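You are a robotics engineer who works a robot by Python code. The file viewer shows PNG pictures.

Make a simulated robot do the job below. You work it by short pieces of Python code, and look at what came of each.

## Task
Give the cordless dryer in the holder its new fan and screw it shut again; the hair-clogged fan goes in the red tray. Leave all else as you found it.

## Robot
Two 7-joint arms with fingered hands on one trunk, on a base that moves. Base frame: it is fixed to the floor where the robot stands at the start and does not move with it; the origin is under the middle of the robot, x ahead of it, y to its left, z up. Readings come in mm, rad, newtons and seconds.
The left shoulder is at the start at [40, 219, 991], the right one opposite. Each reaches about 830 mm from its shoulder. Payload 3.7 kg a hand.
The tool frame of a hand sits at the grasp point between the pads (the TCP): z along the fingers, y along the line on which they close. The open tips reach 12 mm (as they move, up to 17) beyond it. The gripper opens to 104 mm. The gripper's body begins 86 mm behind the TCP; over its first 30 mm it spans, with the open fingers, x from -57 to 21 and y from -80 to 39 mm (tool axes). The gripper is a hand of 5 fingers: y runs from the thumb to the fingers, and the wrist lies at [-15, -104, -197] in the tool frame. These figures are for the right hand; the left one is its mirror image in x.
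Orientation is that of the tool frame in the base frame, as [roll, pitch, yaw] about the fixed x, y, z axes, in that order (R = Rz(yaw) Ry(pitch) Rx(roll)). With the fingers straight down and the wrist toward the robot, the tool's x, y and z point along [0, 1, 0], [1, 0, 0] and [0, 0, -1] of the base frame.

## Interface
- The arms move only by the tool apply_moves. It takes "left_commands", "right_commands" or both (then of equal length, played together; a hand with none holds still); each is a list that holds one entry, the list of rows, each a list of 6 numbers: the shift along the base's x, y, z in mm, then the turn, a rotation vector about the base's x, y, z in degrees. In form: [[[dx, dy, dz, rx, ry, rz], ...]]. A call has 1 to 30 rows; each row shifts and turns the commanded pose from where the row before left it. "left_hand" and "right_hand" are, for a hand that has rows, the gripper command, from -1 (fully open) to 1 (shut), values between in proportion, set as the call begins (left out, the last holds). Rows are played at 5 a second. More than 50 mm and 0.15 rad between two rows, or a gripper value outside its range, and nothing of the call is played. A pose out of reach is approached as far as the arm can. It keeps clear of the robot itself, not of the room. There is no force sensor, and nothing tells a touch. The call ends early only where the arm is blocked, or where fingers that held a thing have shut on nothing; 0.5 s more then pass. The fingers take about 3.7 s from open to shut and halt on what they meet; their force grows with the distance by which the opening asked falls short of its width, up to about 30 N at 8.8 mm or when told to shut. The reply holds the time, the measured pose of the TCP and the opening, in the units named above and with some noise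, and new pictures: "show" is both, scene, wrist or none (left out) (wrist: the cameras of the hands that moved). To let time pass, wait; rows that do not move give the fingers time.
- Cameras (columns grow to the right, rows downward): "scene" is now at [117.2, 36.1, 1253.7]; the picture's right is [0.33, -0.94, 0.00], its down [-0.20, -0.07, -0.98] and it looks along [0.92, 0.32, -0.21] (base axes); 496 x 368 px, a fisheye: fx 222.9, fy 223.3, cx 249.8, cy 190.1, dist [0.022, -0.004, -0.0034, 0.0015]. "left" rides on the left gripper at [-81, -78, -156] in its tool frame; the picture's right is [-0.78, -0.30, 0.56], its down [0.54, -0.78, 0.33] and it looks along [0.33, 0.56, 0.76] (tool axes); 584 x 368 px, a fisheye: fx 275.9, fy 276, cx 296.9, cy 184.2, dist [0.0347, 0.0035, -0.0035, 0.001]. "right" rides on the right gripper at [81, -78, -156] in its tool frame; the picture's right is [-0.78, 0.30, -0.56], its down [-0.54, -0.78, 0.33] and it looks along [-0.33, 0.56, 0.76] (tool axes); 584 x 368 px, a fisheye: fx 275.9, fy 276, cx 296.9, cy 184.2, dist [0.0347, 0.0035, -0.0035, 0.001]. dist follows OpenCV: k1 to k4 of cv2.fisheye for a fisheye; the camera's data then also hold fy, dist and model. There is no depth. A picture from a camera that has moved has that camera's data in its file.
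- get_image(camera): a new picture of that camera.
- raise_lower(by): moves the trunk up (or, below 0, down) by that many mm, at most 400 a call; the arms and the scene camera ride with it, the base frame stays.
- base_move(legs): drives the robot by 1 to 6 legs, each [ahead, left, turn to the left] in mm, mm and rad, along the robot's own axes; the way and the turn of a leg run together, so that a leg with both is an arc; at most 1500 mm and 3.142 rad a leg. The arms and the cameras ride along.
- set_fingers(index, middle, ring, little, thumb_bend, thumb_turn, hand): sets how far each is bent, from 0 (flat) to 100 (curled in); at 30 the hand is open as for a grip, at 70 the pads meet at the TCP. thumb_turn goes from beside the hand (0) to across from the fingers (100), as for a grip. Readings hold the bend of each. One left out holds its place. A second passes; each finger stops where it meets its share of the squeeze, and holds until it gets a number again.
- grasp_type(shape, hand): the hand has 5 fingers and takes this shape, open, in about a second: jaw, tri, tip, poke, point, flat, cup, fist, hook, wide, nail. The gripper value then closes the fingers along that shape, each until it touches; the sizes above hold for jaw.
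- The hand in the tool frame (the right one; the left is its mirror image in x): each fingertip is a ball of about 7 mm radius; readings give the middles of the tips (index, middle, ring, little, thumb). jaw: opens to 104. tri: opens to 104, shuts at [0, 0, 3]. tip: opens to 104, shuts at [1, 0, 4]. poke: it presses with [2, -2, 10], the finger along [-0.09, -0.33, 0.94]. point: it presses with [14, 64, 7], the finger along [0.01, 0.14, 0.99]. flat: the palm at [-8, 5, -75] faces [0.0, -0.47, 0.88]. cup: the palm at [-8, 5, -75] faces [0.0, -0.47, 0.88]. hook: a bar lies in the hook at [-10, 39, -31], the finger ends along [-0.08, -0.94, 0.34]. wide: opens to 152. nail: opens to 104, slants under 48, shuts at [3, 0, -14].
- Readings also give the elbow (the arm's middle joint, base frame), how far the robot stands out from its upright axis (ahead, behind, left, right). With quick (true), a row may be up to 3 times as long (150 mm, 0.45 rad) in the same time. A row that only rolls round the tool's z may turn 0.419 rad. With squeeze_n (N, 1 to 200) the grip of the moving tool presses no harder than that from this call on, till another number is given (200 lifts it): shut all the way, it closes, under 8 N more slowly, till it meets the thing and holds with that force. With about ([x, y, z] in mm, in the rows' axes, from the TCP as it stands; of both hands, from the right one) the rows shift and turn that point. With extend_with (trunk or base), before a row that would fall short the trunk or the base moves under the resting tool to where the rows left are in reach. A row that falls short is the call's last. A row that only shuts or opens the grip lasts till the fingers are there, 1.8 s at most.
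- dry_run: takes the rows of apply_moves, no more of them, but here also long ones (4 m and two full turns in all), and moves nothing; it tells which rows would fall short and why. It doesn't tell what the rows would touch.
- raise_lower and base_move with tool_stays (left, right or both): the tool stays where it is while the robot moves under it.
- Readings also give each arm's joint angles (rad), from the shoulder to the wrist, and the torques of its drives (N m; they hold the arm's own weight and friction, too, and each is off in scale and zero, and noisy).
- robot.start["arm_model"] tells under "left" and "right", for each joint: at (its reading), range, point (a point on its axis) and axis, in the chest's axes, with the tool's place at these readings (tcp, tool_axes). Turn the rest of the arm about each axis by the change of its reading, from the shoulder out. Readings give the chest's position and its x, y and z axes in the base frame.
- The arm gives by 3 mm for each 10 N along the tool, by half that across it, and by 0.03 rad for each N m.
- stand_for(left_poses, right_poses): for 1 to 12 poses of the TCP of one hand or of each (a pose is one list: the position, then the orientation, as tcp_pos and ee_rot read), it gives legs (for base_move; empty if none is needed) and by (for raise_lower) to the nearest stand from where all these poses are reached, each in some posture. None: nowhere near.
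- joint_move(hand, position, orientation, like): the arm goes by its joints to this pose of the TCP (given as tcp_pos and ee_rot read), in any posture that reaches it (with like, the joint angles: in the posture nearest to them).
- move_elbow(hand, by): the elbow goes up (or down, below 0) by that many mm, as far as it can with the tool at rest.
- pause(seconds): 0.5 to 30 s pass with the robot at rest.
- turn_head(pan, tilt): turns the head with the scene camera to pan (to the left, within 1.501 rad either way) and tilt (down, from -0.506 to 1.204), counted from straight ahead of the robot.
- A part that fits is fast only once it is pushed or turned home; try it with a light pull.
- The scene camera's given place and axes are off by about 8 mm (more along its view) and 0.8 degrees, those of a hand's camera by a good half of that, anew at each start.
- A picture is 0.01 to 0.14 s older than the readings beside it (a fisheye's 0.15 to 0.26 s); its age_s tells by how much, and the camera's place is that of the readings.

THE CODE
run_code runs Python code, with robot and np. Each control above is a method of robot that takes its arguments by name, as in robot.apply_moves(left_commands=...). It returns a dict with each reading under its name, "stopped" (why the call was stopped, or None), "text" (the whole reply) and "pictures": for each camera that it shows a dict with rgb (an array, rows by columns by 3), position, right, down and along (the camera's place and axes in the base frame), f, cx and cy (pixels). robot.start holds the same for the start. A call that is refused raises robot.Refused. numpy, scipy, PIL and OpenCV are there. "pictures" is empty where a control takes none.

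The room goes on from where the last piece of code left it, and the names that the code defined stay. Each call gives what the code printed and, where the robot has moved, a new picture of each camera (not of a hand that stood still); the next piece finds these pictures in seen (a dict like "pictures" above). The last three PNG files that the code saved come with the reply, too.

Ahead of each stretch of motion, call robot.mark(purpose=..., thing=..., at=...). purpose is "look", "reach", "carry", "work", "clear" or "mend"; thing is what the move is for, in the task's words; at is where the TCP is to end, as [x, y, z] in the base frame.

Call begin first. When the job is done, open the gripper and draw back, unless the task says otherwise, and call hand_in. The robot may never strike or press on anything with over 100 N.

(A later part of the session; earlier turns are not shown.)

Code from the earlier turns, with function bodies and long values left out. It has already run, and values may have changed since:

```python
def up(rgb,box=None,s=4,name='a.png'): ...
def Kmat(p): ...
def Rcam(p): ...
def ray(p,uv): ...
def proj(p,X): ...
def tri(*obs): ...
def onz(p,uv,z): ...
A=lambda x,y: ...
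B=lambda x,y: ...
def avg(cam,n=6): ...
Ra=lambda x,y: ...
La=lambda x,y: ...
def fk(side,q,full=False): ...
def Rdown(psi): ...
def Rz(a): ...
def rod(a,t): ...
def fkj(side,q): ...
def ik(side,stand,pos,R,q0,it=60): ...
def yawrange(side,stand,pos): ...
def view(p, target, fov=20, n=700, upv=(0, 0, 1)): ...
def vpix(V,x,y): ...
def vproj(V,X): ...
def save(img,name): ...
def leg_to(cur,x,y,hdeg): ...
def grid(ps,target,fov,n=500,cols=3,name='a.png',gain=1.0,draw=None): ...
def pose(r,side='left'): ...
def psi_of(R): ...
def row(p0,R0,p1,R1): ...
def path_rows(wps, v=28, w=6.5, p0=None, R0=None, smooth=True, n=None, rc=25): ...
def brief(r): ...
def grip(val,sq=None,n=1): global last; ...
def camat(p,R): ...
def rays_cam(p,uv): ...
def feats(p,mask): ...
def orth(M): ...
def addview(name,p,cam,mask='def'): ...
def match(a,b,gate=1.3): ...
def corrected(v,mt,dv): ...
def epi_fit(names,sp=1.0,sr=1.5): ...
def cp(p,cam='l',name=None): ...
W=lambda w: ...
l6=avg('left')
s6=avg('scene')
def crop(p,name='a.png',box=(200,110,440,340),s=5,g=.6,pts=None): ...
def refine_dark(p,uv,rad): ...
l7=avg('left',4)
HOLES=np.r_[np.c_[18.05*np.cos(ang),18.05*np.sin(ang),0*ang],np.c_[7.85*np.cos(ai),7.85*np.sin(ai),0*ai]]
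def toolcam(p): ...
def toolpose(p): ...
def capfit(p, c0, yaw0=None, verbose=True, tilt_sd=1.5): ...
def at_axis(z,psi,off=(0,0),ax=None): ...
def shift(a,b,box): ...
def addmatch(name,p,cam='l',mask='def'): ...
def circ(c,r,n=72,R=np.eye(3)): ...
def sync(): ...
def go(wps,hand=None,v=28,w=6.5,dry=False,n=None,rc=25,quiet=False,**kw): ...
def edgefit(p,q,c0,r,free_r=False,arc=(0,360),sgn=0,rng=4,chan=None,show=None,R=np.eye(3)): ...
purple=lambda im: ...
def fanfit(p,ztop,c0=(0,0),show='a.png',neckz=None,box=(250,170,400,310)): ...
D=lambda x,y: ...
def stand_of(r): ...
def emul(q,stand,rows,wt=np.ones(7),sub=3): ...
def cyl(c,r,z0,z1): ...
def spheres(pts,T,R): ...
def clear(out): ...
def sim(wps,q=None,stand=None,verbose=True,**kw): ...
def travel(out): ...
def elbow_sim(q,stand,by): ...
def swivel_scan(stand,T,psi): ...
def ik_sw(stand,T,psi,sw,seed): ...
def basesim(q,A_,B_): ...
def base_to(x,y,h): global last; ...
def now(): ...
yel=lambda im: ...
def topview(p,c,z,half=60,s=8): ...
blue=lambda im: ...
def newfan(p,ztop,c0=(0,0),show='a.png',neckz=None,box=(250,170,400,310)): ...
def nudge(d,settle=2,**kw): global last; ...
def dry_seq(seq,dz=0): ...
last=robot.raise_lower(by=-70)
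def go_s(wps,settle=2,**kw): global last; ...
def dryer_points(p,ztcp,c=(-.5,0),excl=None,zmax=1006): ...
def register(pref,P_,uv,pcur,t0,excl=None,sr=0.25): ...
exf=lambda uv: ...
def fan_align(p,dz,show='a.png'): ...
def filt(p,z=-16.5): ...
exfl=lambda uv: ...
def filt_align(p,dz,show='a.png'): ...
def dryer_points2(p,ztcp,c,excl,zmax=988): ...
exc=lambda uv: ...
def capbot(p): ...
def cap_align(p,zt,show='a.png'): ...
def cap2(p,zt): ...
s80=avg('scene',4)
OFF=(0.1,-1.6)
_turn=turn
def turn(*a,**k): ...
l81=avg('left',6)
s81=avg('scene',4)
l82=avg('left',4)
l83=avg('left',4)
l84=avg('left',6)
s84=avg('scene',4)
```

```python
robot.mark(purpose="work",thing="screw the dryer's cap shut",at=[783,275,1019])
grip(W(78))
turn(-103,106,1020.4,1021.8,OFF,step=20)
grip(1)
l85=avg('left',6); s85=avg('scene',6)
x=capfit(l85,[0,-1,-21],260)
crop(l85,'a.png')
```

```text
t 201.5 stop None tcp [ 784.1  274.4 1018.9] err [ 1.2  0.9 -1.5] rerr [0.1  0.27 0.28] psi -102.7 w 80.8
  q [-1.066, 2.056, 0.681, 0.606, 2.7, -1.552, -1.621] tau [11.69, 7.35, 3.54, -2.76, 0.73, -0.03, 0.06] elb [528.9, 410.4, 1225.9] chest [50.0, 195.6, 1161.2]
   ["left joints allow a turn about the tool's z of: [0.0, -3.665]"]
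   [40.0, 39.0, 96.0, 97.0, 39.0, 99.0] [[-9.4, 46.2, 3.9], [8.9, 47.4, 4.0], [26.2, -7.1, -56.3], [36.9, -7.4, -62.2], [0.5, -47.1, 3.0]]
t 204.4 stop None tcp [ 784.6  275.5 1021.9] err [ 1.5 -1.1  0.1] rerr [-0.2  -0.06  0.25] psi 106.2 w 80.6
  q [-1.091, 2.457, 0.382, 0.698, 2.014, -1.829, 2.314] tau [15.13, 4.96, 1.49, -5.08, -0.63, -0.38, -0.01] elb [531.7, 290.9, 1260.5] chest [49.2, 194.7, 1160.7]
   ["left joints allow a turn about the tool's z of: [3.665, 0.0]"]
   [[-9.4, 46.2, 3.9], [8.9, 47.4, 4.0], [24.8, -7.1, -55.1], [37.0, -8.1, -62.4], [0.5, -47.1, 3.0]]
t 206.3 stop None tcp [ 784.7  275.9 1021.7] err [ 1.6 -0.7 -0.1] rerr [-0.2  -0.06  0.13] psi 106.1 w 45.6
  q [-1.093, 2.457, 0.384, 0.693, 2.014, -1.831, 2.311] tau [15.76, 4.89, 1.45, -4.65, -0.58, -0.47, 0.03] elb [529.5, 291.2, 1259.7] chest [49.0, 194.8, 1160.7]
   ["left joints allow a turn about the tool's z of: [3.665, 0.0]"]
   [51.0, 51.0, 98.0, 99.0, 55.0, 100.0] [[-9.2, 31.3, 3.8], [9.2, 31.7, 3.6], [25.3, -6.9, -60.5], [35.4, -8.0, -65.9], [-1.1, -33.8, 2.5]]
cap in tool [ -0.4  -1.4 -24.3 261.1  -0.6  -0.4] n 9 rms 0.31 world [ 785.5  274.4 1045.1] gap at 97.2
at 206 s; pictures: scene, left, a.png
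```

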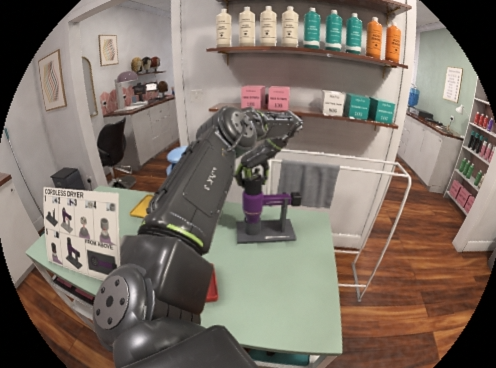

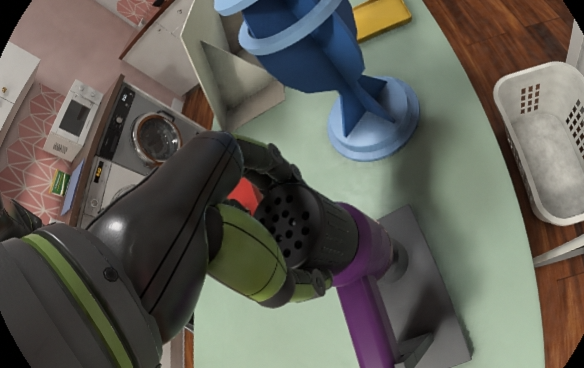

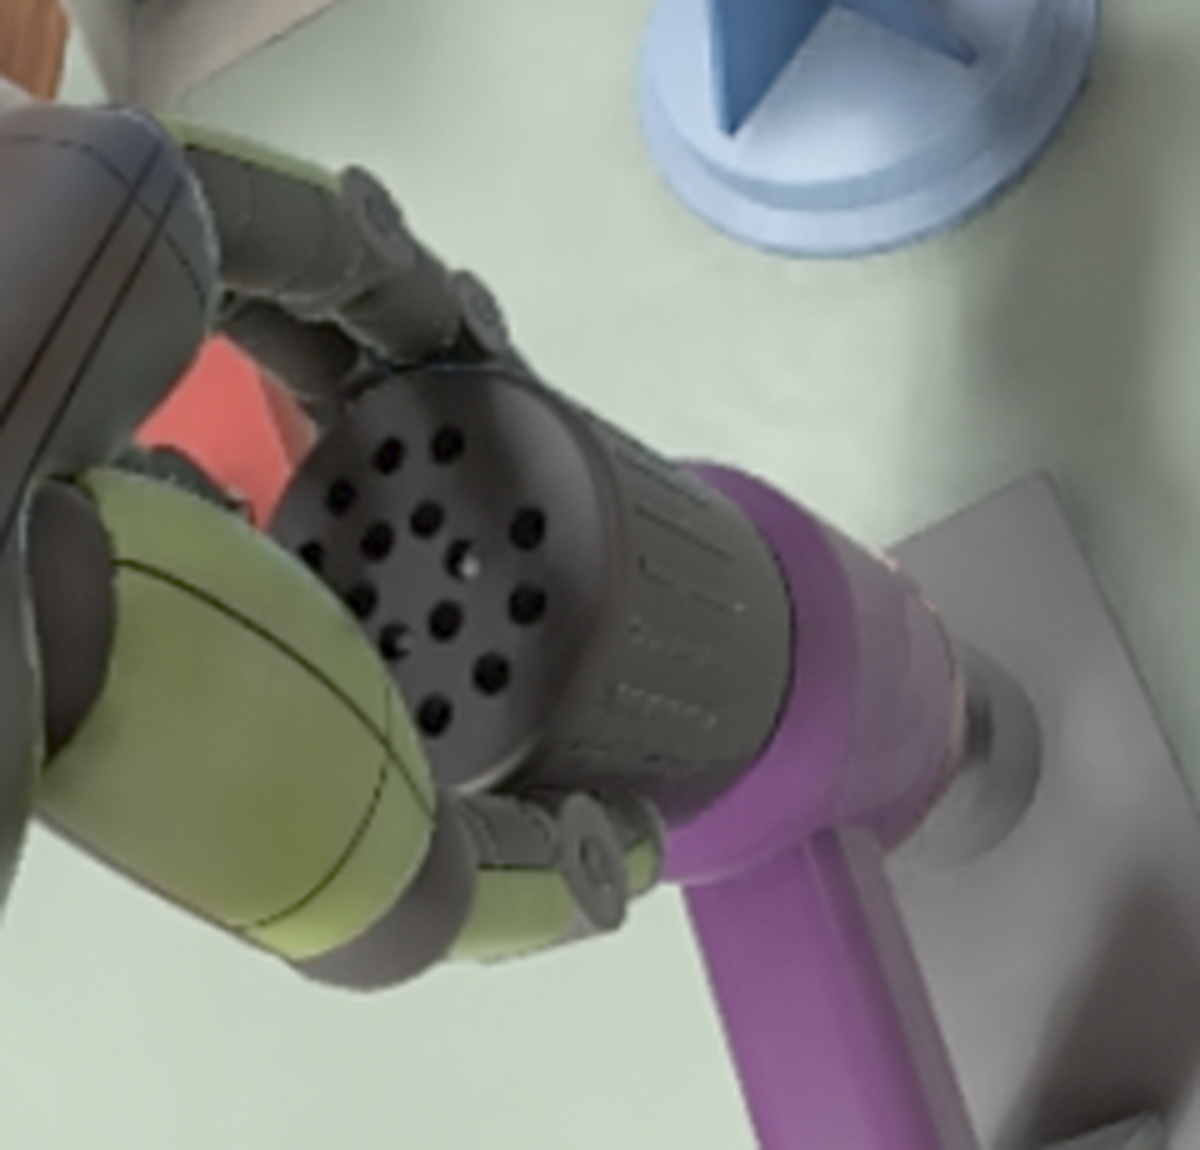

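```python
x=capfit(l85,[0,-1,-21],202)
x=capfit(l85,[0,-1,-21],None)
x=capfit(l84,[0,-1,-21],None)
x=capfit(l7,[0,-1,-21],None)
x=capfit(l6,[0,-1,-21],None)
print(HOLES.round(1))
```

```text
cap in tool [ -0.3  -1.3 -24.2 201.3  -0.8  -0.1] n 10 rms 0.32 world [ 785.4  274.4 1044.9] gap at 37.4
cap in tool [ -0.3  -1.3 -24.2 201.3  -0.8  -0.1] n 10 rms 0.32 world [ 785.4  274.4 1044.9] gap at 37.3
cap in tool [  0.8  -2.  -23.  350.7   0.1  -1.3] n 12 rms 0.29 world [ 784.4  274.7 1043.9] gap at -22.0
cap in tool [  0.4  -2.4 -21.4  20.8  -0.2  -0.6] n 13 rms 0.2 world [ 784.9  275.8 1040.8] gap at 10.9
cap in tool [  0.6  -0.4 -20.9  21.4   0.   -0.4] n 12 rms 0.19 world [ 784.6  274.6 1040.9] gap at 11.5
[[ 15.6   9.    0. ]
 [  9.   15.6   0. ]
 [  0.   18.    0. ]
 [ -9.   15.6   0. ]
 [-15.6   9.    0. ]
 [-18.    0.    0. ]
 [-15.6  -9.    0. ]
 [ -9.  -15.6   0. ]
 [ -0.  -18.    0. ]
 [  9.  -15.6   0. ]
 [ 15.6  -9.    0. ]
 [  6.8   3.9   0. ]
 [  0.    7.8   0. ]
 [ -6.8   3.9   0. ]
 [ -6.8  -3.9   0. ]
 [ -0.   -7.8   0. ]
 [  6.8  -3.9   0. ]]
at 206 s; pictures: none, as the robot has not moved
```

```python
turn(106,-103,1021.8,1019.0,OFF,step=10)
l86=avg('left',6); s86=avg('scene',6)
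x=capfit(l86,[0,-1,-23],202)
print('holder',shift(s6,s86,(234,232,299,248)),shift(s6,s86,(330,345,350,362)))
print('holder',shift(s84,s86,(234,232,299,248)),shift(s84,s86,(330,345,350,362)))
crop(l86,'a.png')
```

```text
t 211.2 stop None tcp [ 783.   273.4 1019.2] err [ 0.1 -0.1  0.2] rerr [ 0.32  0.22 -0.06] psi -103.1 w 43.5
  q [-1.065, 2.058, 0.672, 0.611, 2.702, -1.55, -1.625] tau [9.95, 7.39, 3.18, -2.5, 0.92, -0.21, 0.01] elb [528.9, 409.8, 1224.0] chest [50.8, 195.6, 1162.0]
   ["left joints allow a turn about the tool's z of: [0.0, -3.665]"]
   [[-9.4, 30.3, 4.1], [10.3, 30.8, 4.6], [24.9, -4.0, -65.4], [36.5, -6.2, -70.5], [2.0, -34.8, 2.6]]
cap in tool [  1.8  -0.8 -22.5 200.5   0.1   0.7] n 10 rms 0.26 world [ 784.1  274.  1041.1] gap at -172.5
holder (array([ 3.14, -1.21]), 0.992) (array([ 4.49, -3.34]), 0.996)
holder (array([0.33, 0.11]), 0.993) (array([0.03, 0.17]), 1.0)
at 211 s; pictures: scene, left, a.png
```

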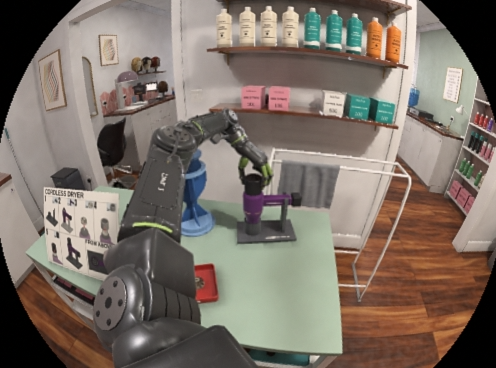

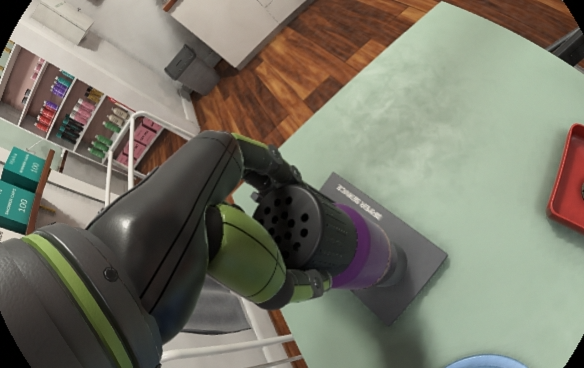

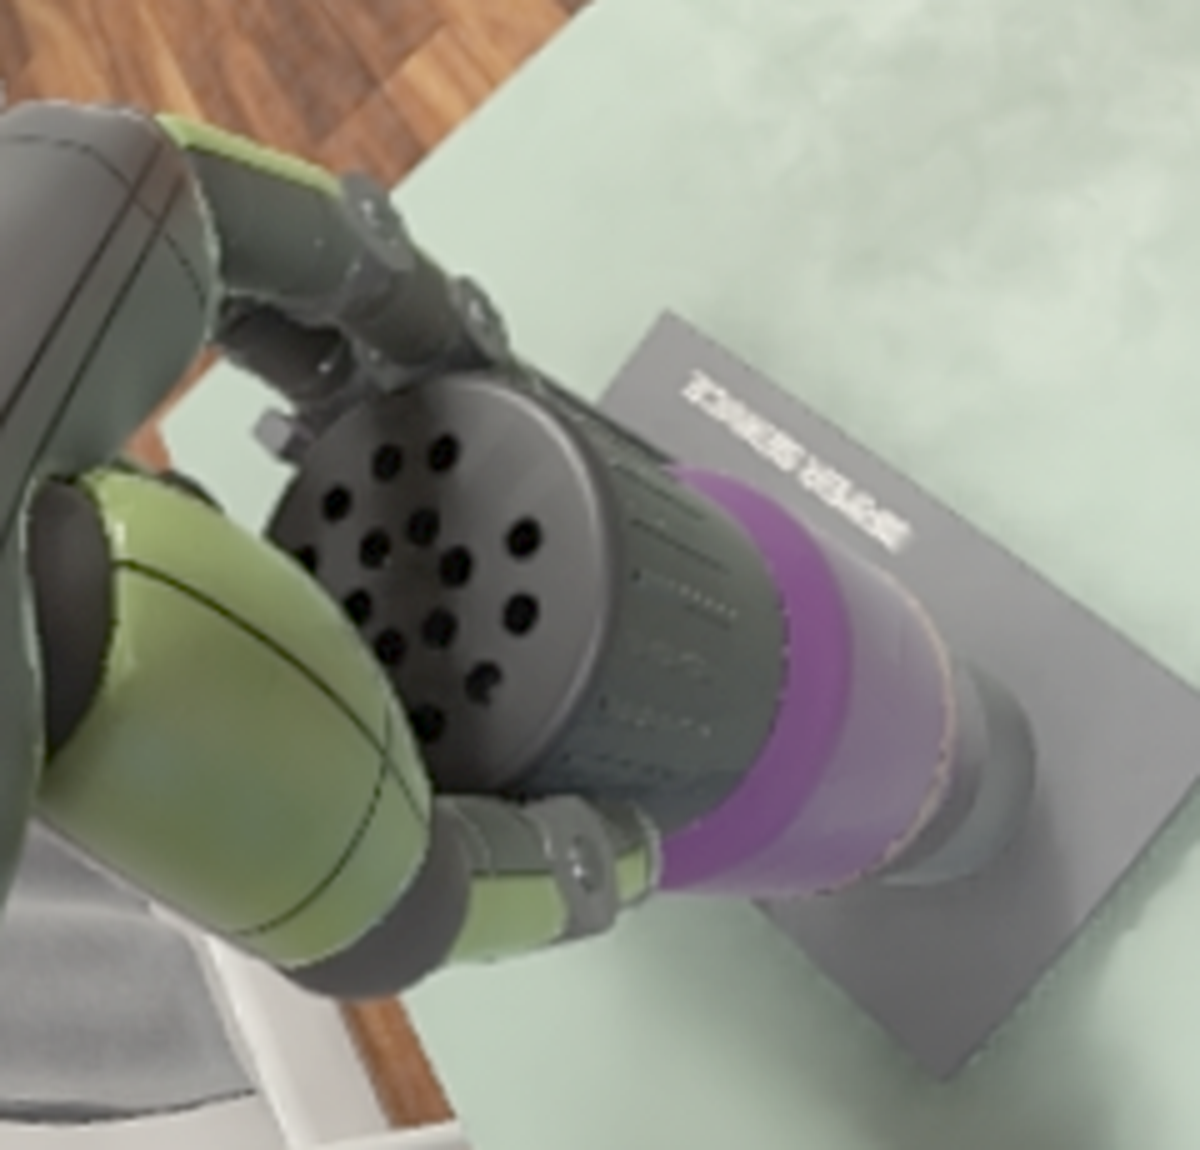

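```python
grip(W(78))
turn(-103,106,1019.0,1019.6,OFF,step=20)
grip(1)
l87=avg('left',6); s87=avg('scene',6)
x0=capfit(l87,[0,-1,-22],200.5-209+360)
crop(l87,'a.png')
```

```text
t 212.7 stop None tcp [ 783.6  272.9 1018.2] err [ 0.7 -0.6 -0.8] rerr [0.35 0.33 0.11] psi -102.9 w 80.7
  q [-1.063, 2.058, 0.672, 0.616, 2.702, -1.545, -1.62] tau [11.68, 6.66, 3.62, -3.05, 0.75, -0.05, 0.05] elb [528.9, 409.8, 1224.0] chest [51.2, 195.4, 1162.0]
   ["left joints allow a turn about the tool's z of: [0.0, -3.665]"]
   [40.0, 40.0, 96.0, 97.0, 38.0, 99.0] [[-8.4, 45.7, 4.5], [9.6, 46.3, 3.9], [24.9, -5.6, -56.9], [37.1, -6.5, -63.1], [1.0, -48.1, 2.7]]
t 215.9 stop None tcp [ 783.1  275.4 1019.9] err [ 0.  -1.2  0.3] rerr [-0.29 -0.14  0.13] psi 106.1 w 80.7
  q [-1.082, 2.463, 0.346, 0.709, 2.046, -1.813, 2.316] tau [14.65, 5.52, 1.83, -4.82, -0.44, -0.5, -0.01] elb [531.5, 293.7, 1264.8] chest [50.3, 195.5, 1160.7]
   ["left joints allow a turn about the tool's z of: [3.665, 0.0]"]
   [[-8.4, 45.7, 4.5], [9.6, 46.3, 3.9], [25.2, -7.5, -55.4], [36.9, -8.2, -62.9], [1.0, -48.1, 2.7]]
t 218.0 stop None tcp [ 785.1  276.1 1020.6] err [ 2.  -0.5  1. ] rerr [-0.34  0.02 -0.04] psi 106.0 w 46.3
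  q [-1.087, 2.464, 0.347, 0.703, 2.046, -1.813, 2.311] tau [16.04, 5.02, 1.51, -4.58, -0.48, -0.38, 0.04] elb [532.2, 288.9, 1258.7] chest [50.8, 195.5, 1160.7]
   ["left joints allow a turn about the tool's z of: [3.665, 0.0]"]
   [51.0, 52.0, 98.0, 100.0, 53.0, 100.0] [[-9.1, 30.7, 3.9], [9.1, 31.4, 4.0], [25.5, -6.8, -60.6], [35.9, -8.3, -66.8], [-0.4, -34.3, 3.0]]
cap in tool [ -0.1  -2.  -23.6 352.   -0.8  -0.1] n 13 rms 0.23 world [ 783.2  273.7 1043.7] gap at -171.9
at 218 s; pictures: scene, left, a.png
```

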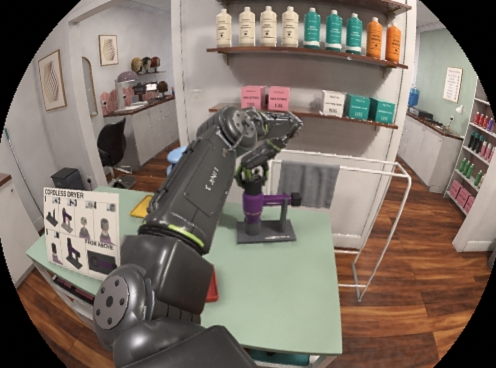

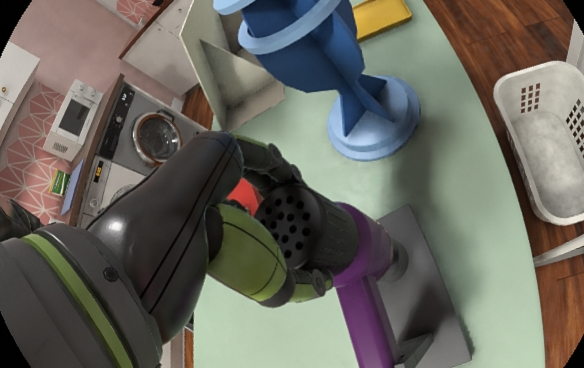

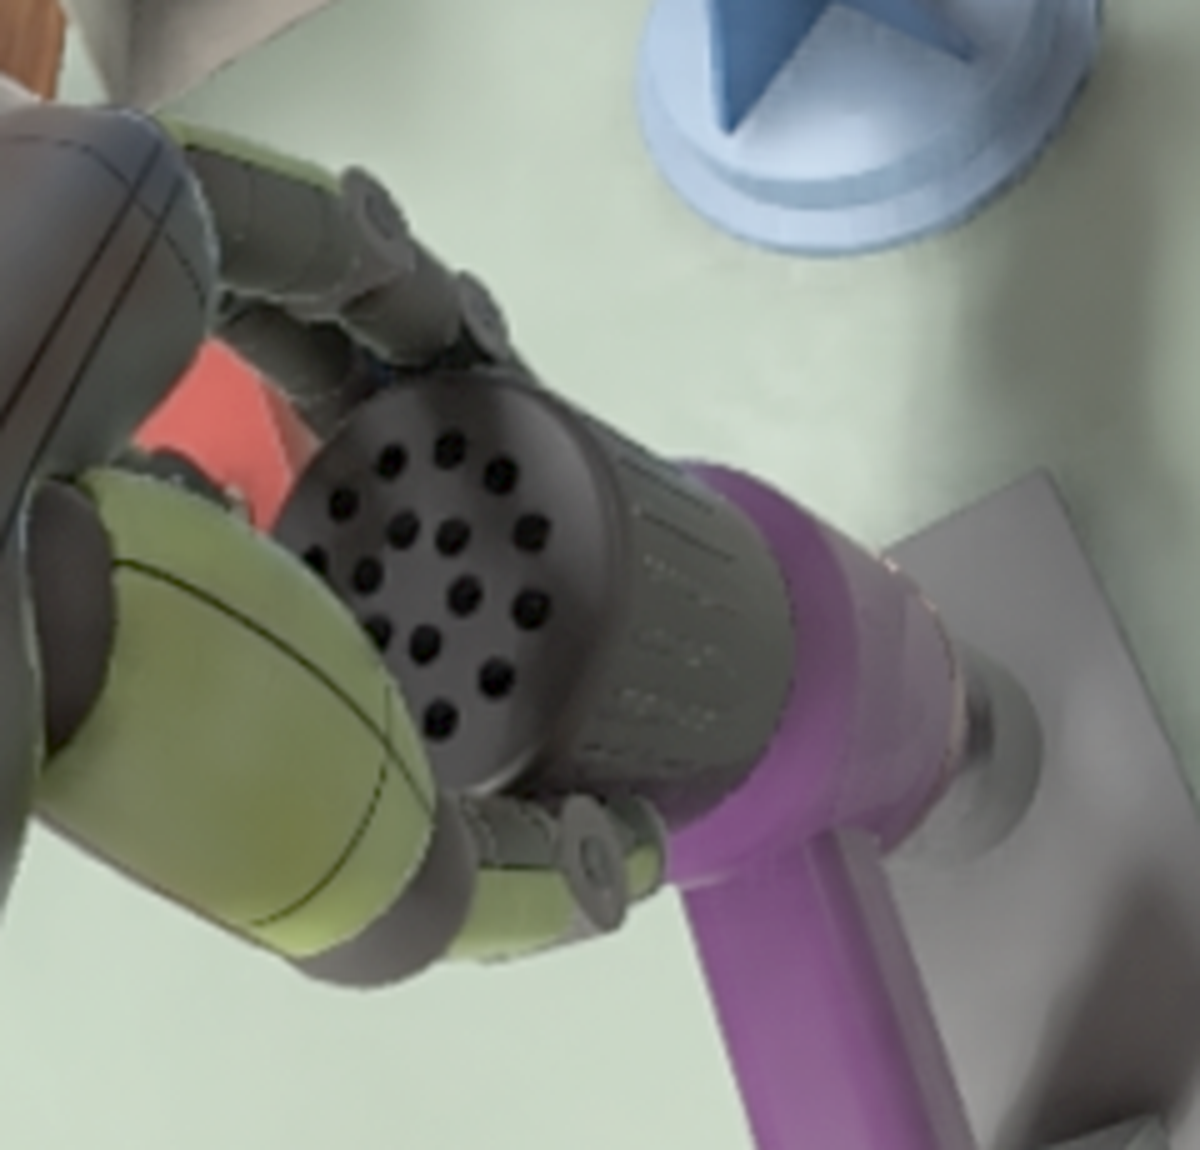

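```python
psi=106;z=1019.6;log=[]
def tight_step(d,step=8):
    global psi,z
    z1=z-3.8*d/360
    r=turn(psi,psi-d,z,z1,OFF,step=step);psi-=d;z=z1
    l=avg('left',2);s=avg('scene',1)
    x=capfit(l,[0,-1,-23],352)
    h=shift(s87,s,(234,232,299,248));t=shift(s87,s,(330,345,350,362))
    tau=r['left_joint torques'][6]
    print('psi',psi,'tau7',tau,'slip',round(x[3]-x0[3],1),'holder',(h[0]-t[0]).round(2))
    log.append((psi,l,s,x,tau))
    return abs(tau)>0.28 or abs(x[3]-x0[3])>3 or np.abs(h[0]-t[0]).max()>1.0
for i in range(10):
    if tight_step(20): break
crop(log[-1][1],'a.png')
```

```text
t 219.2 stop None tcp [ 784.6  276.3 1020.3] err [ 1.  -0.3  0.9] rerr [-0.27 -0.15  0.01] psi 86.0 w 44.4
  q [-0.906, 2.398, 0.305, 1.031, 1.874, -1.627, 2.197] tau [13.68, 6.28, 2.61, -3.52, -0.19, -0.22, -0.04] elb [519.0, 328.8, 1295.3] chest [50.5, 195.7, 1160.7]
   ["left joints allow a turn about the tool's z of: [3.316, -0.349]"]
   [[-9.1, 30.7, 3.9], [9.1, 31.4, 4.0], [24.9, -5.4, -65.0], [37.5, -6.0, -70.3], [-0.4, -34.3, 3.0]]
cap in tool [ -0.4  -2.7 -23.9 352.7  -1.   -1.5] n 13 rms 0.28 world [ 784.5  274.1 1042.7] gap at 168.8
psi 86 tau7 -0.04 slip 0.7 holder [0.09 0.15]
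t 220.3 stop None tcp [ 784.8  276.5 1019.8] err [0.7 0.1 0.6] rerr [-0.19  0.08  0.13] psi 66.1 w 44.4
  q [-0.752, 2.34, 0.239, 1.26, 1.726, -1.452, 2.03] tau [12.04, 7.36, 2.78, -3.64, -0.43, -0.35, -0.03] elb [507.6, 361.1, 1311.2] chest [49.5, 194.4, 1159.7]
   ["left joints allow a turn about the tool's z of: [2.967, -0.698]"]
   [[-9.1, 30.7, 3.9], [9.1, 31.4, 4.0], [24.5, -3.6, -65.1], [37.5, -6.0, -70.3], [0.0, -36.1, 2.6]]
cap in tool [  0.1  -2.4 -23.5 353.1  -0.   -1.1] n 13 rms 0.36 world [ 783.6  274.9 1043.4] gap at 149.4
psi 66 tau7 -0.03 slip 1.1 holder [-0.28  0.02]
t 221.4 stop None tcp [ 784.9  276.4 1019.8] err [0.3 0.3 0.8] rerr [-0.11  0.43  0.14] psi 46.1 w 44.1
  q [-0.604, 2.246, 0.192, 1.443, 1.553, -1.3, 1.834] tau [10.58, 9.7, 4.18, -3.46, -0.41, -0.3, -0.13] elb [498.1, 400.1, 1317.2] chest [49.6, 194.6, 1160.8]
   ["left joints allow a turn about the tool's z of: [2.618, -1.047]"]
   [[-9.1, 30.7, 3.9], [9.1, 31.4, 4.0], [24.5, -3.6, -65.1], [37.5, -6.0, -70.3], [0.0, -36.1, 2.6]]
cap in tool [  2.   -1.2 -21.2 351.7  -1.    0.5] n 13 rms 0.49 world [ 782.   277.3 1040.3] gap at 127.9
psi 46 tau7 -0.13 slip -0.3 holder [-0.35 -0.1 ]
t 222.5 stop None tcp [ 784.4  275.9 1017.9] err [-0.5  0.3 -0.9] rerr [0.06 0.26 0.65] psi 26.7 w 44.0
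  q [-0.468, 2.136, 0.145, 1.555, 1.419, -1.157, 1.581] tau [9.9, 10.04, 5.06, -1.95, -0.18, 0.37, -0.18] elb [486.8, 437.7, 1303.7] chest [49.4, 196.4, 1159.8]
   ["left joints allow a turn about the tool's z of: [2.269, -1.396]"]
   [[-9.1, 30.7, 3.9], [8.3, 31.5, 3.5], [24.5, -3.6, -65.1], [37.5, -6.0, -70.3], [0.4, -35.7, 2.5]]
cap in tool [ -0.1  -2.2 -23.4 352.3  -0.6  -2.3] n 12 rms 0.51 world [ 784.3  274.6 1042.2] gap at 109.1
psi 26 tau7 -0.18 slip 0.3 holder [-0.31 -0.05]
t 223.8 stop None tcp [ 786.   276.6 1019.8] err [1.  1.5 1.3] rerr [-0.21  0.36  1.34] psi 7.3 w 44.0
  q [-0.309, 2.018, 0.07, 1.602, 1.375, -1.012, 1.236] tau [9.03, 12.41, 6.86, -0.03, 0.24, 1.01, -0.36] elb [475.9, 479.0, 1285.9] chest [50.2, 196.2, 1161.4]
   ["left joints allow a turn about the tool's z of: [1.92, -1.745]"]
   [[-7.6, 30.4, 3.9], [10.2, 30.4, 3.7], [24.5, -3.6, -65.1], [37.5, -6.0, -70.3], [-6.0, -35.1, 3.7]]
cap in tool [ -4.3  -3.7 -26.2 360.8   0.1  -1.5] n 13 rms 0.51 world [ 782.6  273.  1043.9] gap at 98.3
psi 6 tau7 -0.36 slip 8.8 holder [ 0.   -0.08]
at 224 s; pictures: scene, left, a.png
```

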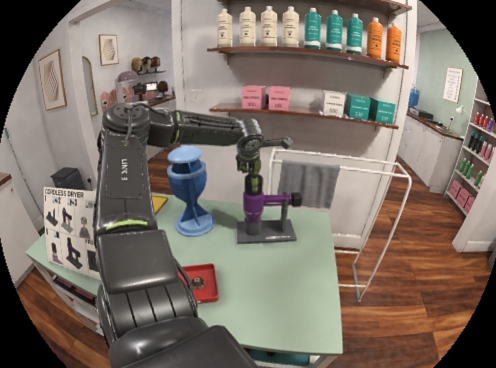

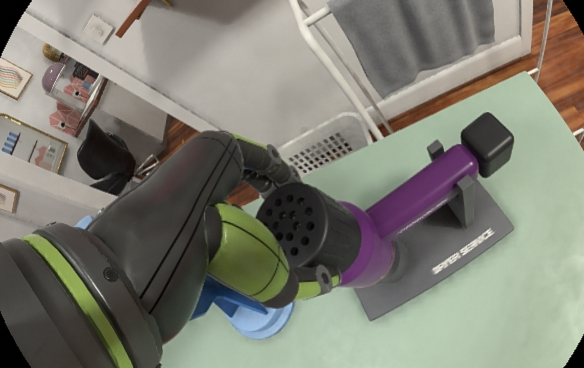

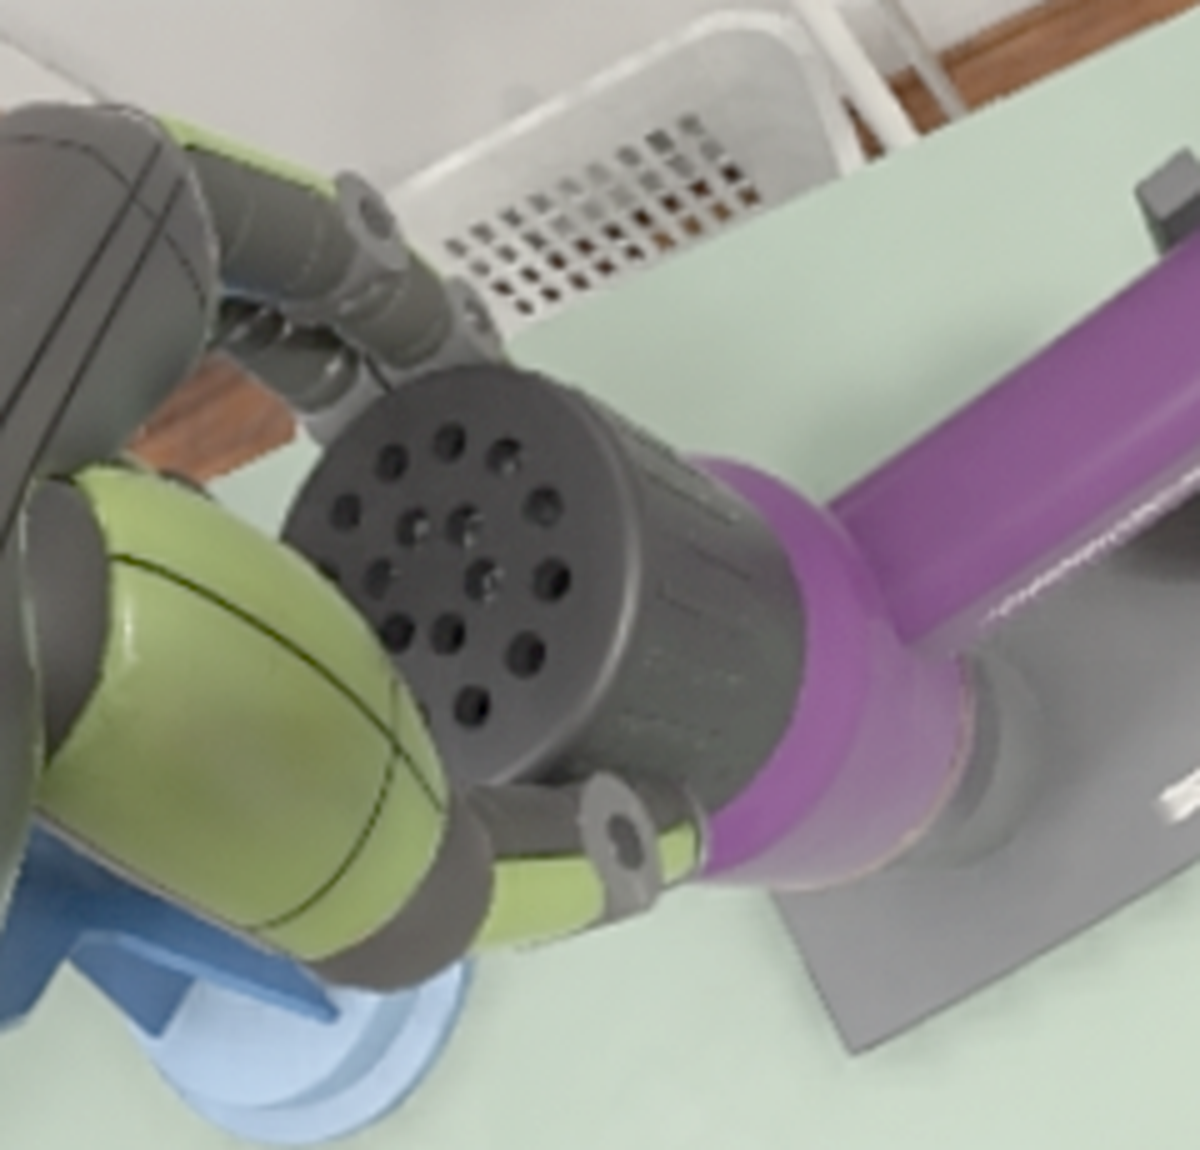

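```python
l88=avg('left',8); s88=avg('scene',8)
x=capfit(l88,[-3,-3,-25],0)
print('holder',shift(s87,s88,(234,232,299,248)),shift(s87,s88,(330,345,350,362)))
grid([s6,s84,s86,s88],[783,275,960],30,name='b.png')
crop(l88,'a.png')
```

```text
cap in tool [ -4.3  -3.8 -26.3   0.8   0.2  -1.5] n 13 rms 0.5 world [ 782.5  272.9 1044.1] gap at 98.2
holder (array([ 0.46, -0.05]), 0.998) (array([0.44, 0.02]), 0.999)
at 224 s; pictures: b.png, a.png
```

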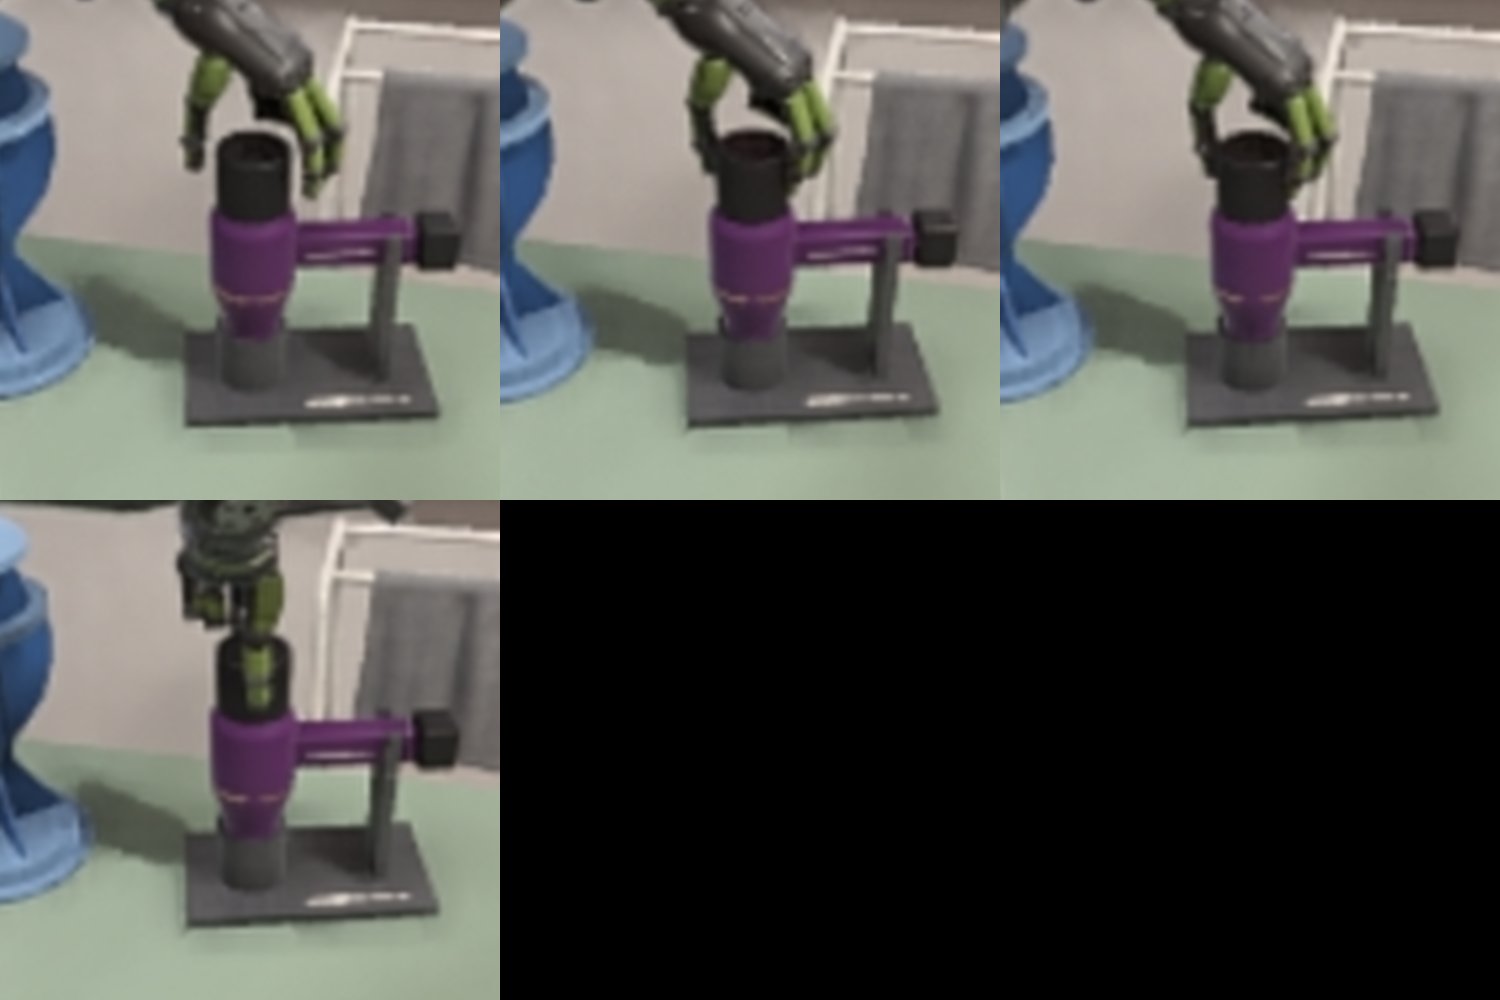

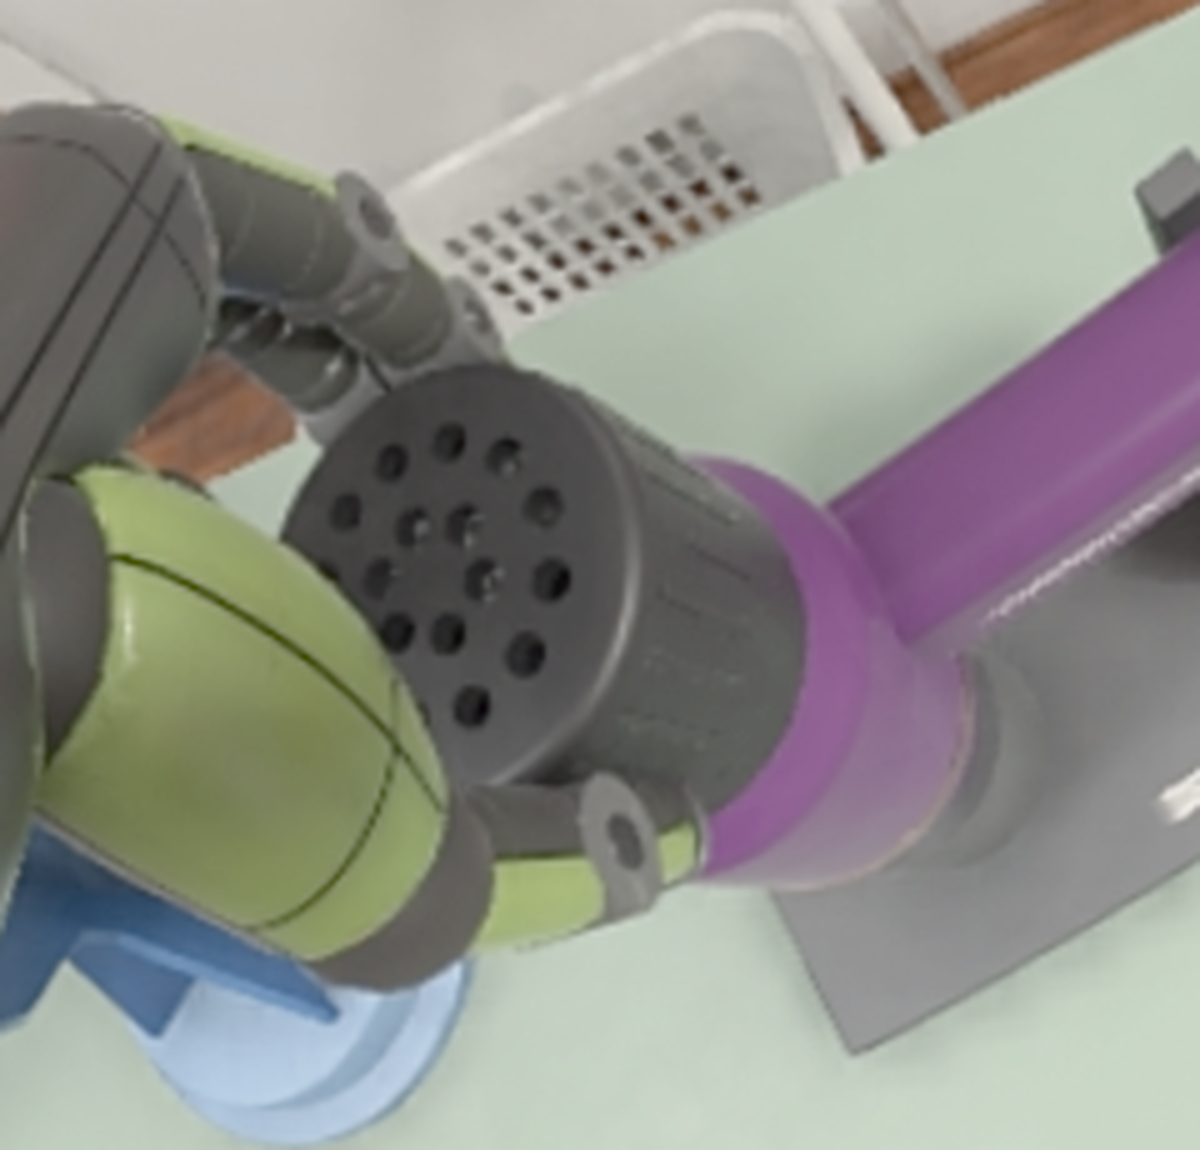

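```python
r=turn(psi,psi-8,z,z,OFF,step=8);psi-=8
l89=avg('left',8); s89=avg('scene',8)
l89=avg('left',8)
x=capfit(l89,[-3,-3,-25],5)
print('holder',shift(s87,s89,(234,232,299,248)),shift(s87,s89,(330,345,350,362)))
crop(l89,'a.png')
```

```text
t 224.7 stop None tcp [ 787.3  277.5 1018.5] err [ 2.3  2.7 -0. ] rerr [0.06 0.38 2.58] psi 0.6 w 44.0
  q [-0.257, 1.97, 0.052, 1.602, 1.382, -0.976, 1.084] tau [7.83, 12.44, 7.57, 1.59, 0.7, 1.5, -0.89] elb [473.3, 489.1, 1275.5] chest [50.3, 196.3, 1161.4]
   ["left joints allow a turn about the tool's z of: [1.745, -1.92]"]
   [[-7.3, 32.2, 3.7], [10.7, 28.3, 3.1], [24.5, -3.6, -65.1], [37.5, -6.0, -70.3], [-9.6, -35.2, 2.9]]
cap in tool [ -4.6  -2.5 -25.5   6.6   3.5   0.4] n 13 rms 0.51 world [ 784.6  272.2 1045.5] gap at 97.2
holder (array([ 0.57, -0.03]), 0.997) (array([0.51, 0.14]), 0.999)
at 225 s; pictures: scene, left, a.png
```

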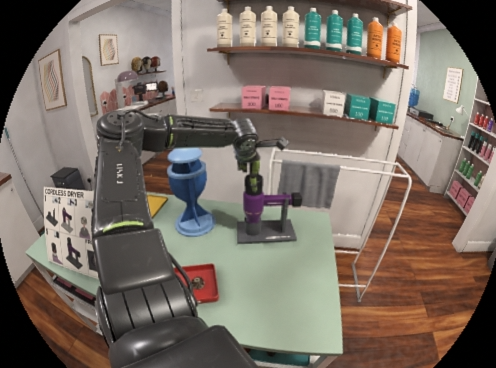

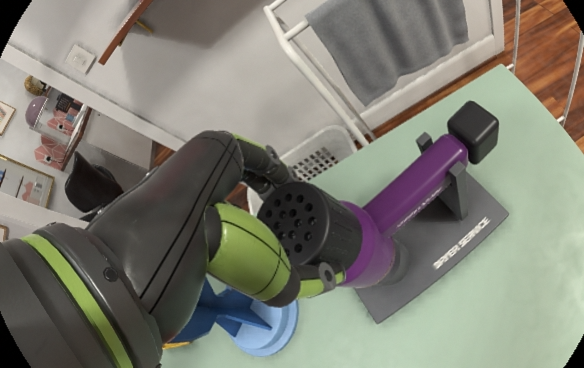

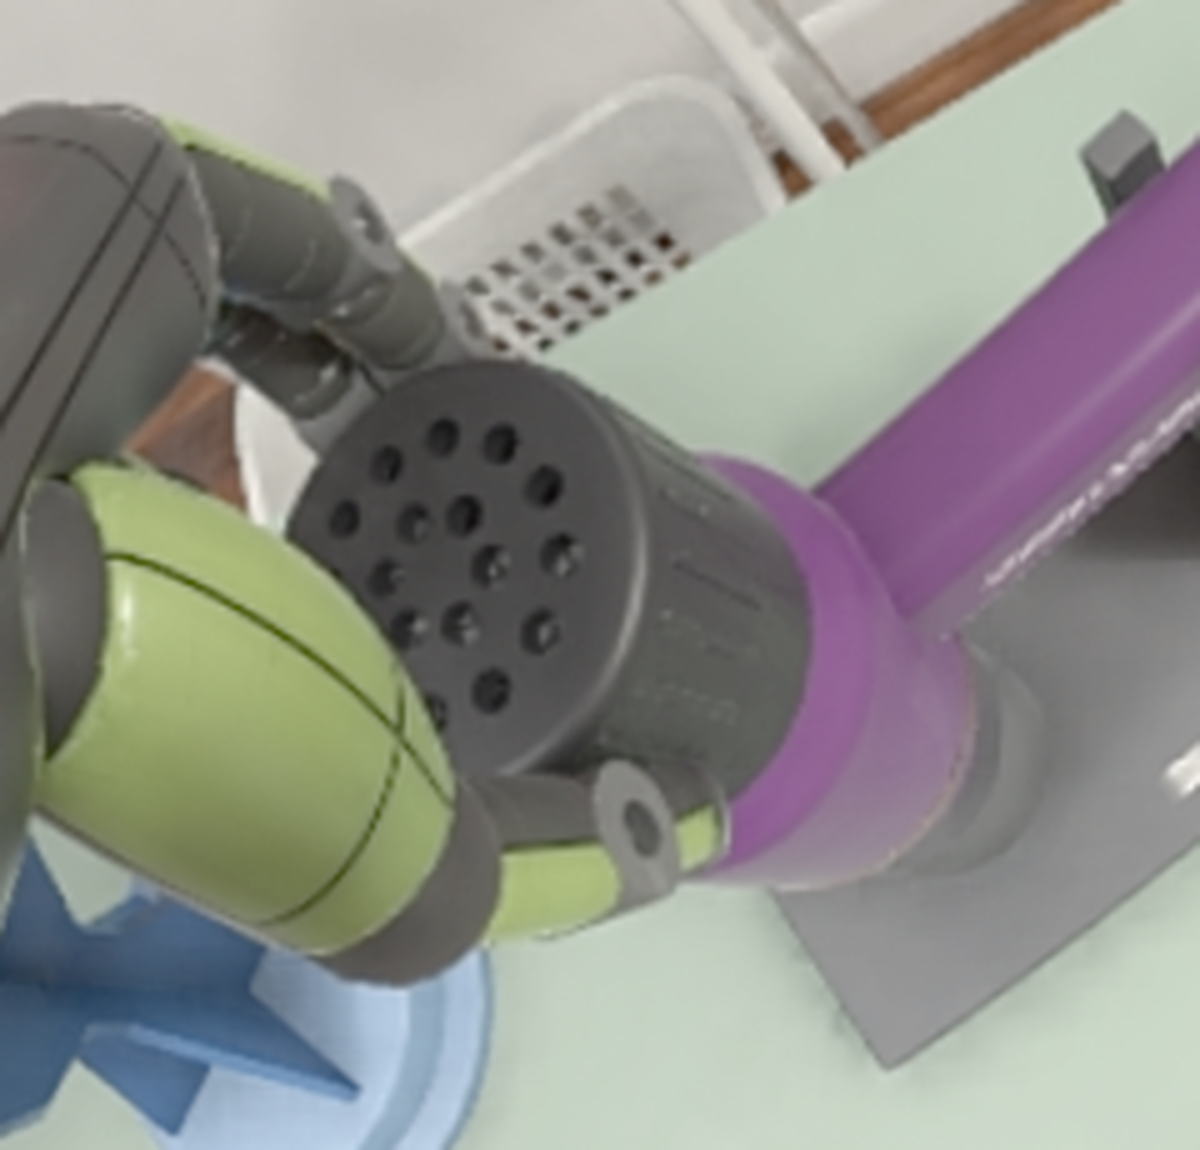

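```python
wps=[(np.array([785,275,1085.]),-2),(np.array([690,215,1125.]),-15)]
print(sim(wps))
robot.mark(purpose="clear",thing="the dryer, screwed shut",at=[690,215,1125])
grip(W(82))
go(wps,hand=-1)
l90=avg('left',8); s90=avg('scene',8); l90=avg('left',8)
grid([s6,s90,l90],[783,275,970],[30,30,70],name='b.png')
```

```text
q [ 0.03  2.05  0.12  1.85  1.57 -1.15  0.94] elb [ 442.  508. 1312.] err 0.0 {'sign': 231, 'wig': 118, 'dryer': 34, 'table': 255}
[(array([-0.23381644,  1.97667277,  0.05610598,  1.59482734,  1.40623372, -0.99276468,  1.05222495]), array([[ 184.52483529,  272.90563682, 1162.2       ],
       [ 233.10643414,  321.1972336 , 1162.29966346],
       [ 301.18114008,  376.60592334, 1198.96001688],
       [ 473.73237909,  491.67827852, 1280.91734108],
       [ 550.22897663,  434.92900261, 1270.67965347],
       [ 681.61923292,  290.23689454, 1232.69170255],
       [ 714.66323346,  290.42499929, 1188.74982452]]), array([ 785.87300922,  276.20401209, 1035.22584803]), array([[-0.00017369,  0.99999959, -0.00126944],
       [ 0.99999168,  0.00017925,  0.00450602],
       [ 0.00450615, -0.00127018, -0.99999049]]), np.float64(5.9238170555754614e-08)), (array([-0.19239959,  1.99427637,  0.0717996 ,  1.57403198,  1.46008629, -1.02919029,  0.98391214]), array([[ 184.52483529,  272.90563682, 1162.2       ],
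       [ 233.10632323,  321.19734504, 1162.29972759],
       [ 299.83573043,  376.99872556, 1200.7920924 ],
       [ 469.25855135,  492.76439634, 1288.12362862],
       [ 546.66884229,  436.46712106, 1284.2141973 ],
       [ 681.19384835,  291.92103649, 1258.68495568],
       [ 714.26310763,  291.39512178, 1214.76482926]]), array([ 785.29098095,  275.49494329, 1061.32133629]), array([[ 0.01828999,  0.99983296, -0.00058113],
       [ 0.99983231, -0.01828885,  0.00213972],
       [ 0.00212865, -0.0006217 , -0.99999899]]), np.float64(1.636159329473587e-07)), (array([-0.15134889,  2.01039725,  0.08275754,  1.58139297,  1.49436886, -1.06384326,  0.94841613]), array([[ 184.52483529,  272.90563682, 1162.2       ],
       [ 233.10621156,  321.19745727, 1162.29978468],
       [ 298.41272883,  377.51710522, 1202.44235629],
       [ 464.5013556 ,  494.34081823, 1294.63437405],
       [ 541.18262955,  436.92739526, 1295.47168485],
       [ 674.58353774,  290.00793987, 1279.31119847],
       [ 707.65764939,  288.67359506, 1235.41185152]]), array([ 778.40745379,  270.91200009, 1082.04408789]), array([[ 0.03989328,  0.99920435,  0.00000077],
       [ 0.9992058 , -0.03989339,  0.00000001],
       [-0.00000005, -0.00000076, -1.00000145]]), np.float64(1.353209683377415e-07)), (array([-0.09562281,  2.01482245,  0.08137995,  1.63417077,  1.50872912, -1.09028185,  0.92850031]), array([[ 184.52483529,  272.90563682, 1162.2       ],
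       [ 233.10605752,  321.19761209, 1162.29985168],
       [ 296.73173087,  378.95150674, 1203.09852008],
       [ 458.93645692,  499.088282  , 1297.91076653],
       [ 532.73416351,  438.13190374, 1301.81441245],
       [ 659.28620467,  284.7391341 , 1291.93873021],
       [ 692.25294773,  281.75825986, 1248.03954752]]), array([ 762.02951298,  260.49232413, 1094.67178389]), array([[ 0.08964761,  0.99597396,  0.00000077],
       [ 0.9959754 , -0.08964765, -0.00000002],
       [-0.00000005, -0.00000076, -1.00000145]]), np.float64(1.6124854183302275e-07)), (array([-0.04420299,  2.02073333,  0.08021023,  1.70531061,  1.51723463, -1.11322708,  0.93206288]), array([[ 184.52483529,  272.90563682, 1162.2       ],
       [ 233.10591326,  321.19775711, 1162.29990262],
       [ 295.09682173,  380.25011541, 1203.75127468],
       [ 453.48263678,  503.4206582 , 1301.09361378],
       [ 523.13223607,  437.90665844, 1306.91333501],
       [ 639.7443838 ,  276.64396046, 1300.72954652],
       [ 672.52152606,  272.02355432, 1256.83033477]]), array([ 741.15139324,  247.30614323, 1103.46257114]), array([[ 0.13917908,  0.99026765,  0.00000076],
       [ 0.9902691 , -0.13917904, -0.00000006],
       [-0.00000005, -0.00000076, -1.00000145]]), np.float64(1.5608575908807092e-07)), (array([-0.00463667,  2.03038519,  0.08860173,  1.76973845,  1.53319728, -1.13274241,  0.93465635]), array([[ 184.52483529,  272.90563682, 1162.2       ],
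       [ 233.10580112,  321.19786986, 1162.29993463],
       [ 293.6590348 ,  381.12270164, 1204.61530329],
       [ 448.58845988,  506.30351581, 1304.91095131],
       [ 513.91038553,  436.64704514, 1312.5294894 ],
       [ 620.45464496,  268.47583508, 1309.52035504],
       [ 652.96071273,  262.22740329, 1265.62112204]]), array([ 720.27327353,  234.11996233, 1112.25335841]), array([[ 0.18836456,  0.98209961,  0.00000076],
       [ 0.98210106, -0.18836445, -0.0000001 ],
       [-0.00000005, -0.00000076, -1.00000145]]), np.float64(1.2570721240586571e-07)), (array([ 0.02399509,  2.04344545,  0.10635519,  1.82782724,  1.55560472, -1.14879048,  0.93671815]), array([[ 184.52483529,  272.90563682, 1162.2       ],
       [ 233.10571946,  321.19795196, 1162.29995385],
       [ 292.39159466,  381.60352877, 1205.712179  ],
       [ 444.16676872,  507.84341997, 1309.44436498],
       [ 505.00812475,  434.42971374, 1318.70595958],
       [ 601.4130434 ,  260.22229199, 1318.31115927],
       [ 633.56723299,  252.36137944, 1274.41190932]]), array([ 699.39515381,  220.93378144, 1121.04414568]), array([[ 0.23708178,  0.97149016,  0.00000075],
       [ 0.9714916 , -0.2370816 , -0.00000014],
       [-0.00000005, -0.00000076, -1.00000145]]), np.float64(1.0062123438354712e-07)), (array([ 0.03361869,  2.05038511,  0.11723733,  1.85196519,  1.56757654, -1.15486725,  0.93753831]), array([[ 184.52483529,  272.90563682, 1162.2       ],
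       [ 233.10569193,  321.19797965, 1162.29995956],
       [ 291.86891021,  381.69901523, 1206.28608091],
       [ 442.30503728,  508.12004064, 1311.73405863],
       [ 501.08806906,  433.13516359, 1321.67605988],
       [ 592.92408412,  256.47705564, 1322.26702036],
       [ 624.89379144,  247.89666671, 1278.36776365]]), array([ 689.99999998,  215.00000002, 1124.99999999]), array([[ 0.25881944,  0.9659262 ,  0.00000075],
       [ 0.96592764, -0.25881923, -0.00000015],
       [-0.00000005, -0.00000076, -1.00000145]]), np.float64(2.8932330701196297e-08))]
t 226.2 stop None tcp [ 784.4  274.  1019.3] err [-0.6 -0.8  0.8] rerr [0.01 0.26 0.24] psi -1.8 w 82.7
  q [-0.241, 1.957, 0.047, 1.604, 1.389, -0.962, 1.037] tau [8.43, 12.24, 5.95, -2.93, -0.49, 0.34, 0.01] elb [473.8, 494.6, 1272.0] chest [49.7, 193.6, 1162.1]
   ["left joints allow a turn about the tool's z of: [1.745, -1.92]"]
   [38.0, 38.0, 96.0, 96.0, 39.0, 98.0] [[-9.3, 48.2, 4.0], [8.3, 49.2, 2.6], [24.8, -6.2, -56.8], [36.3, -7.5, -62.5], [-0.5, -49.0, 2.6]]
t 228.4 stop None tcp [ 689.2  214.5 1125.2] err [-0.8 -0.5  0.2] rerr [-0.08  0.35 -0.06] psi -15.1 w 97.7
  q [0.026, 2.063, 0.124, 1.841, 1.585, -1.154, 0.932] tau [6.55, 10.35, 5.8, -3.79, -0.42, 0.4, -0.02] elb [437.6, 506.3, 1313.7] chest [49.2, 195.5, 1159.8]
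   ["left joints allow a turn about the tool's z of: [2.443, -2.094]"]
at 234 s; pictures: scene, left, b.png
```

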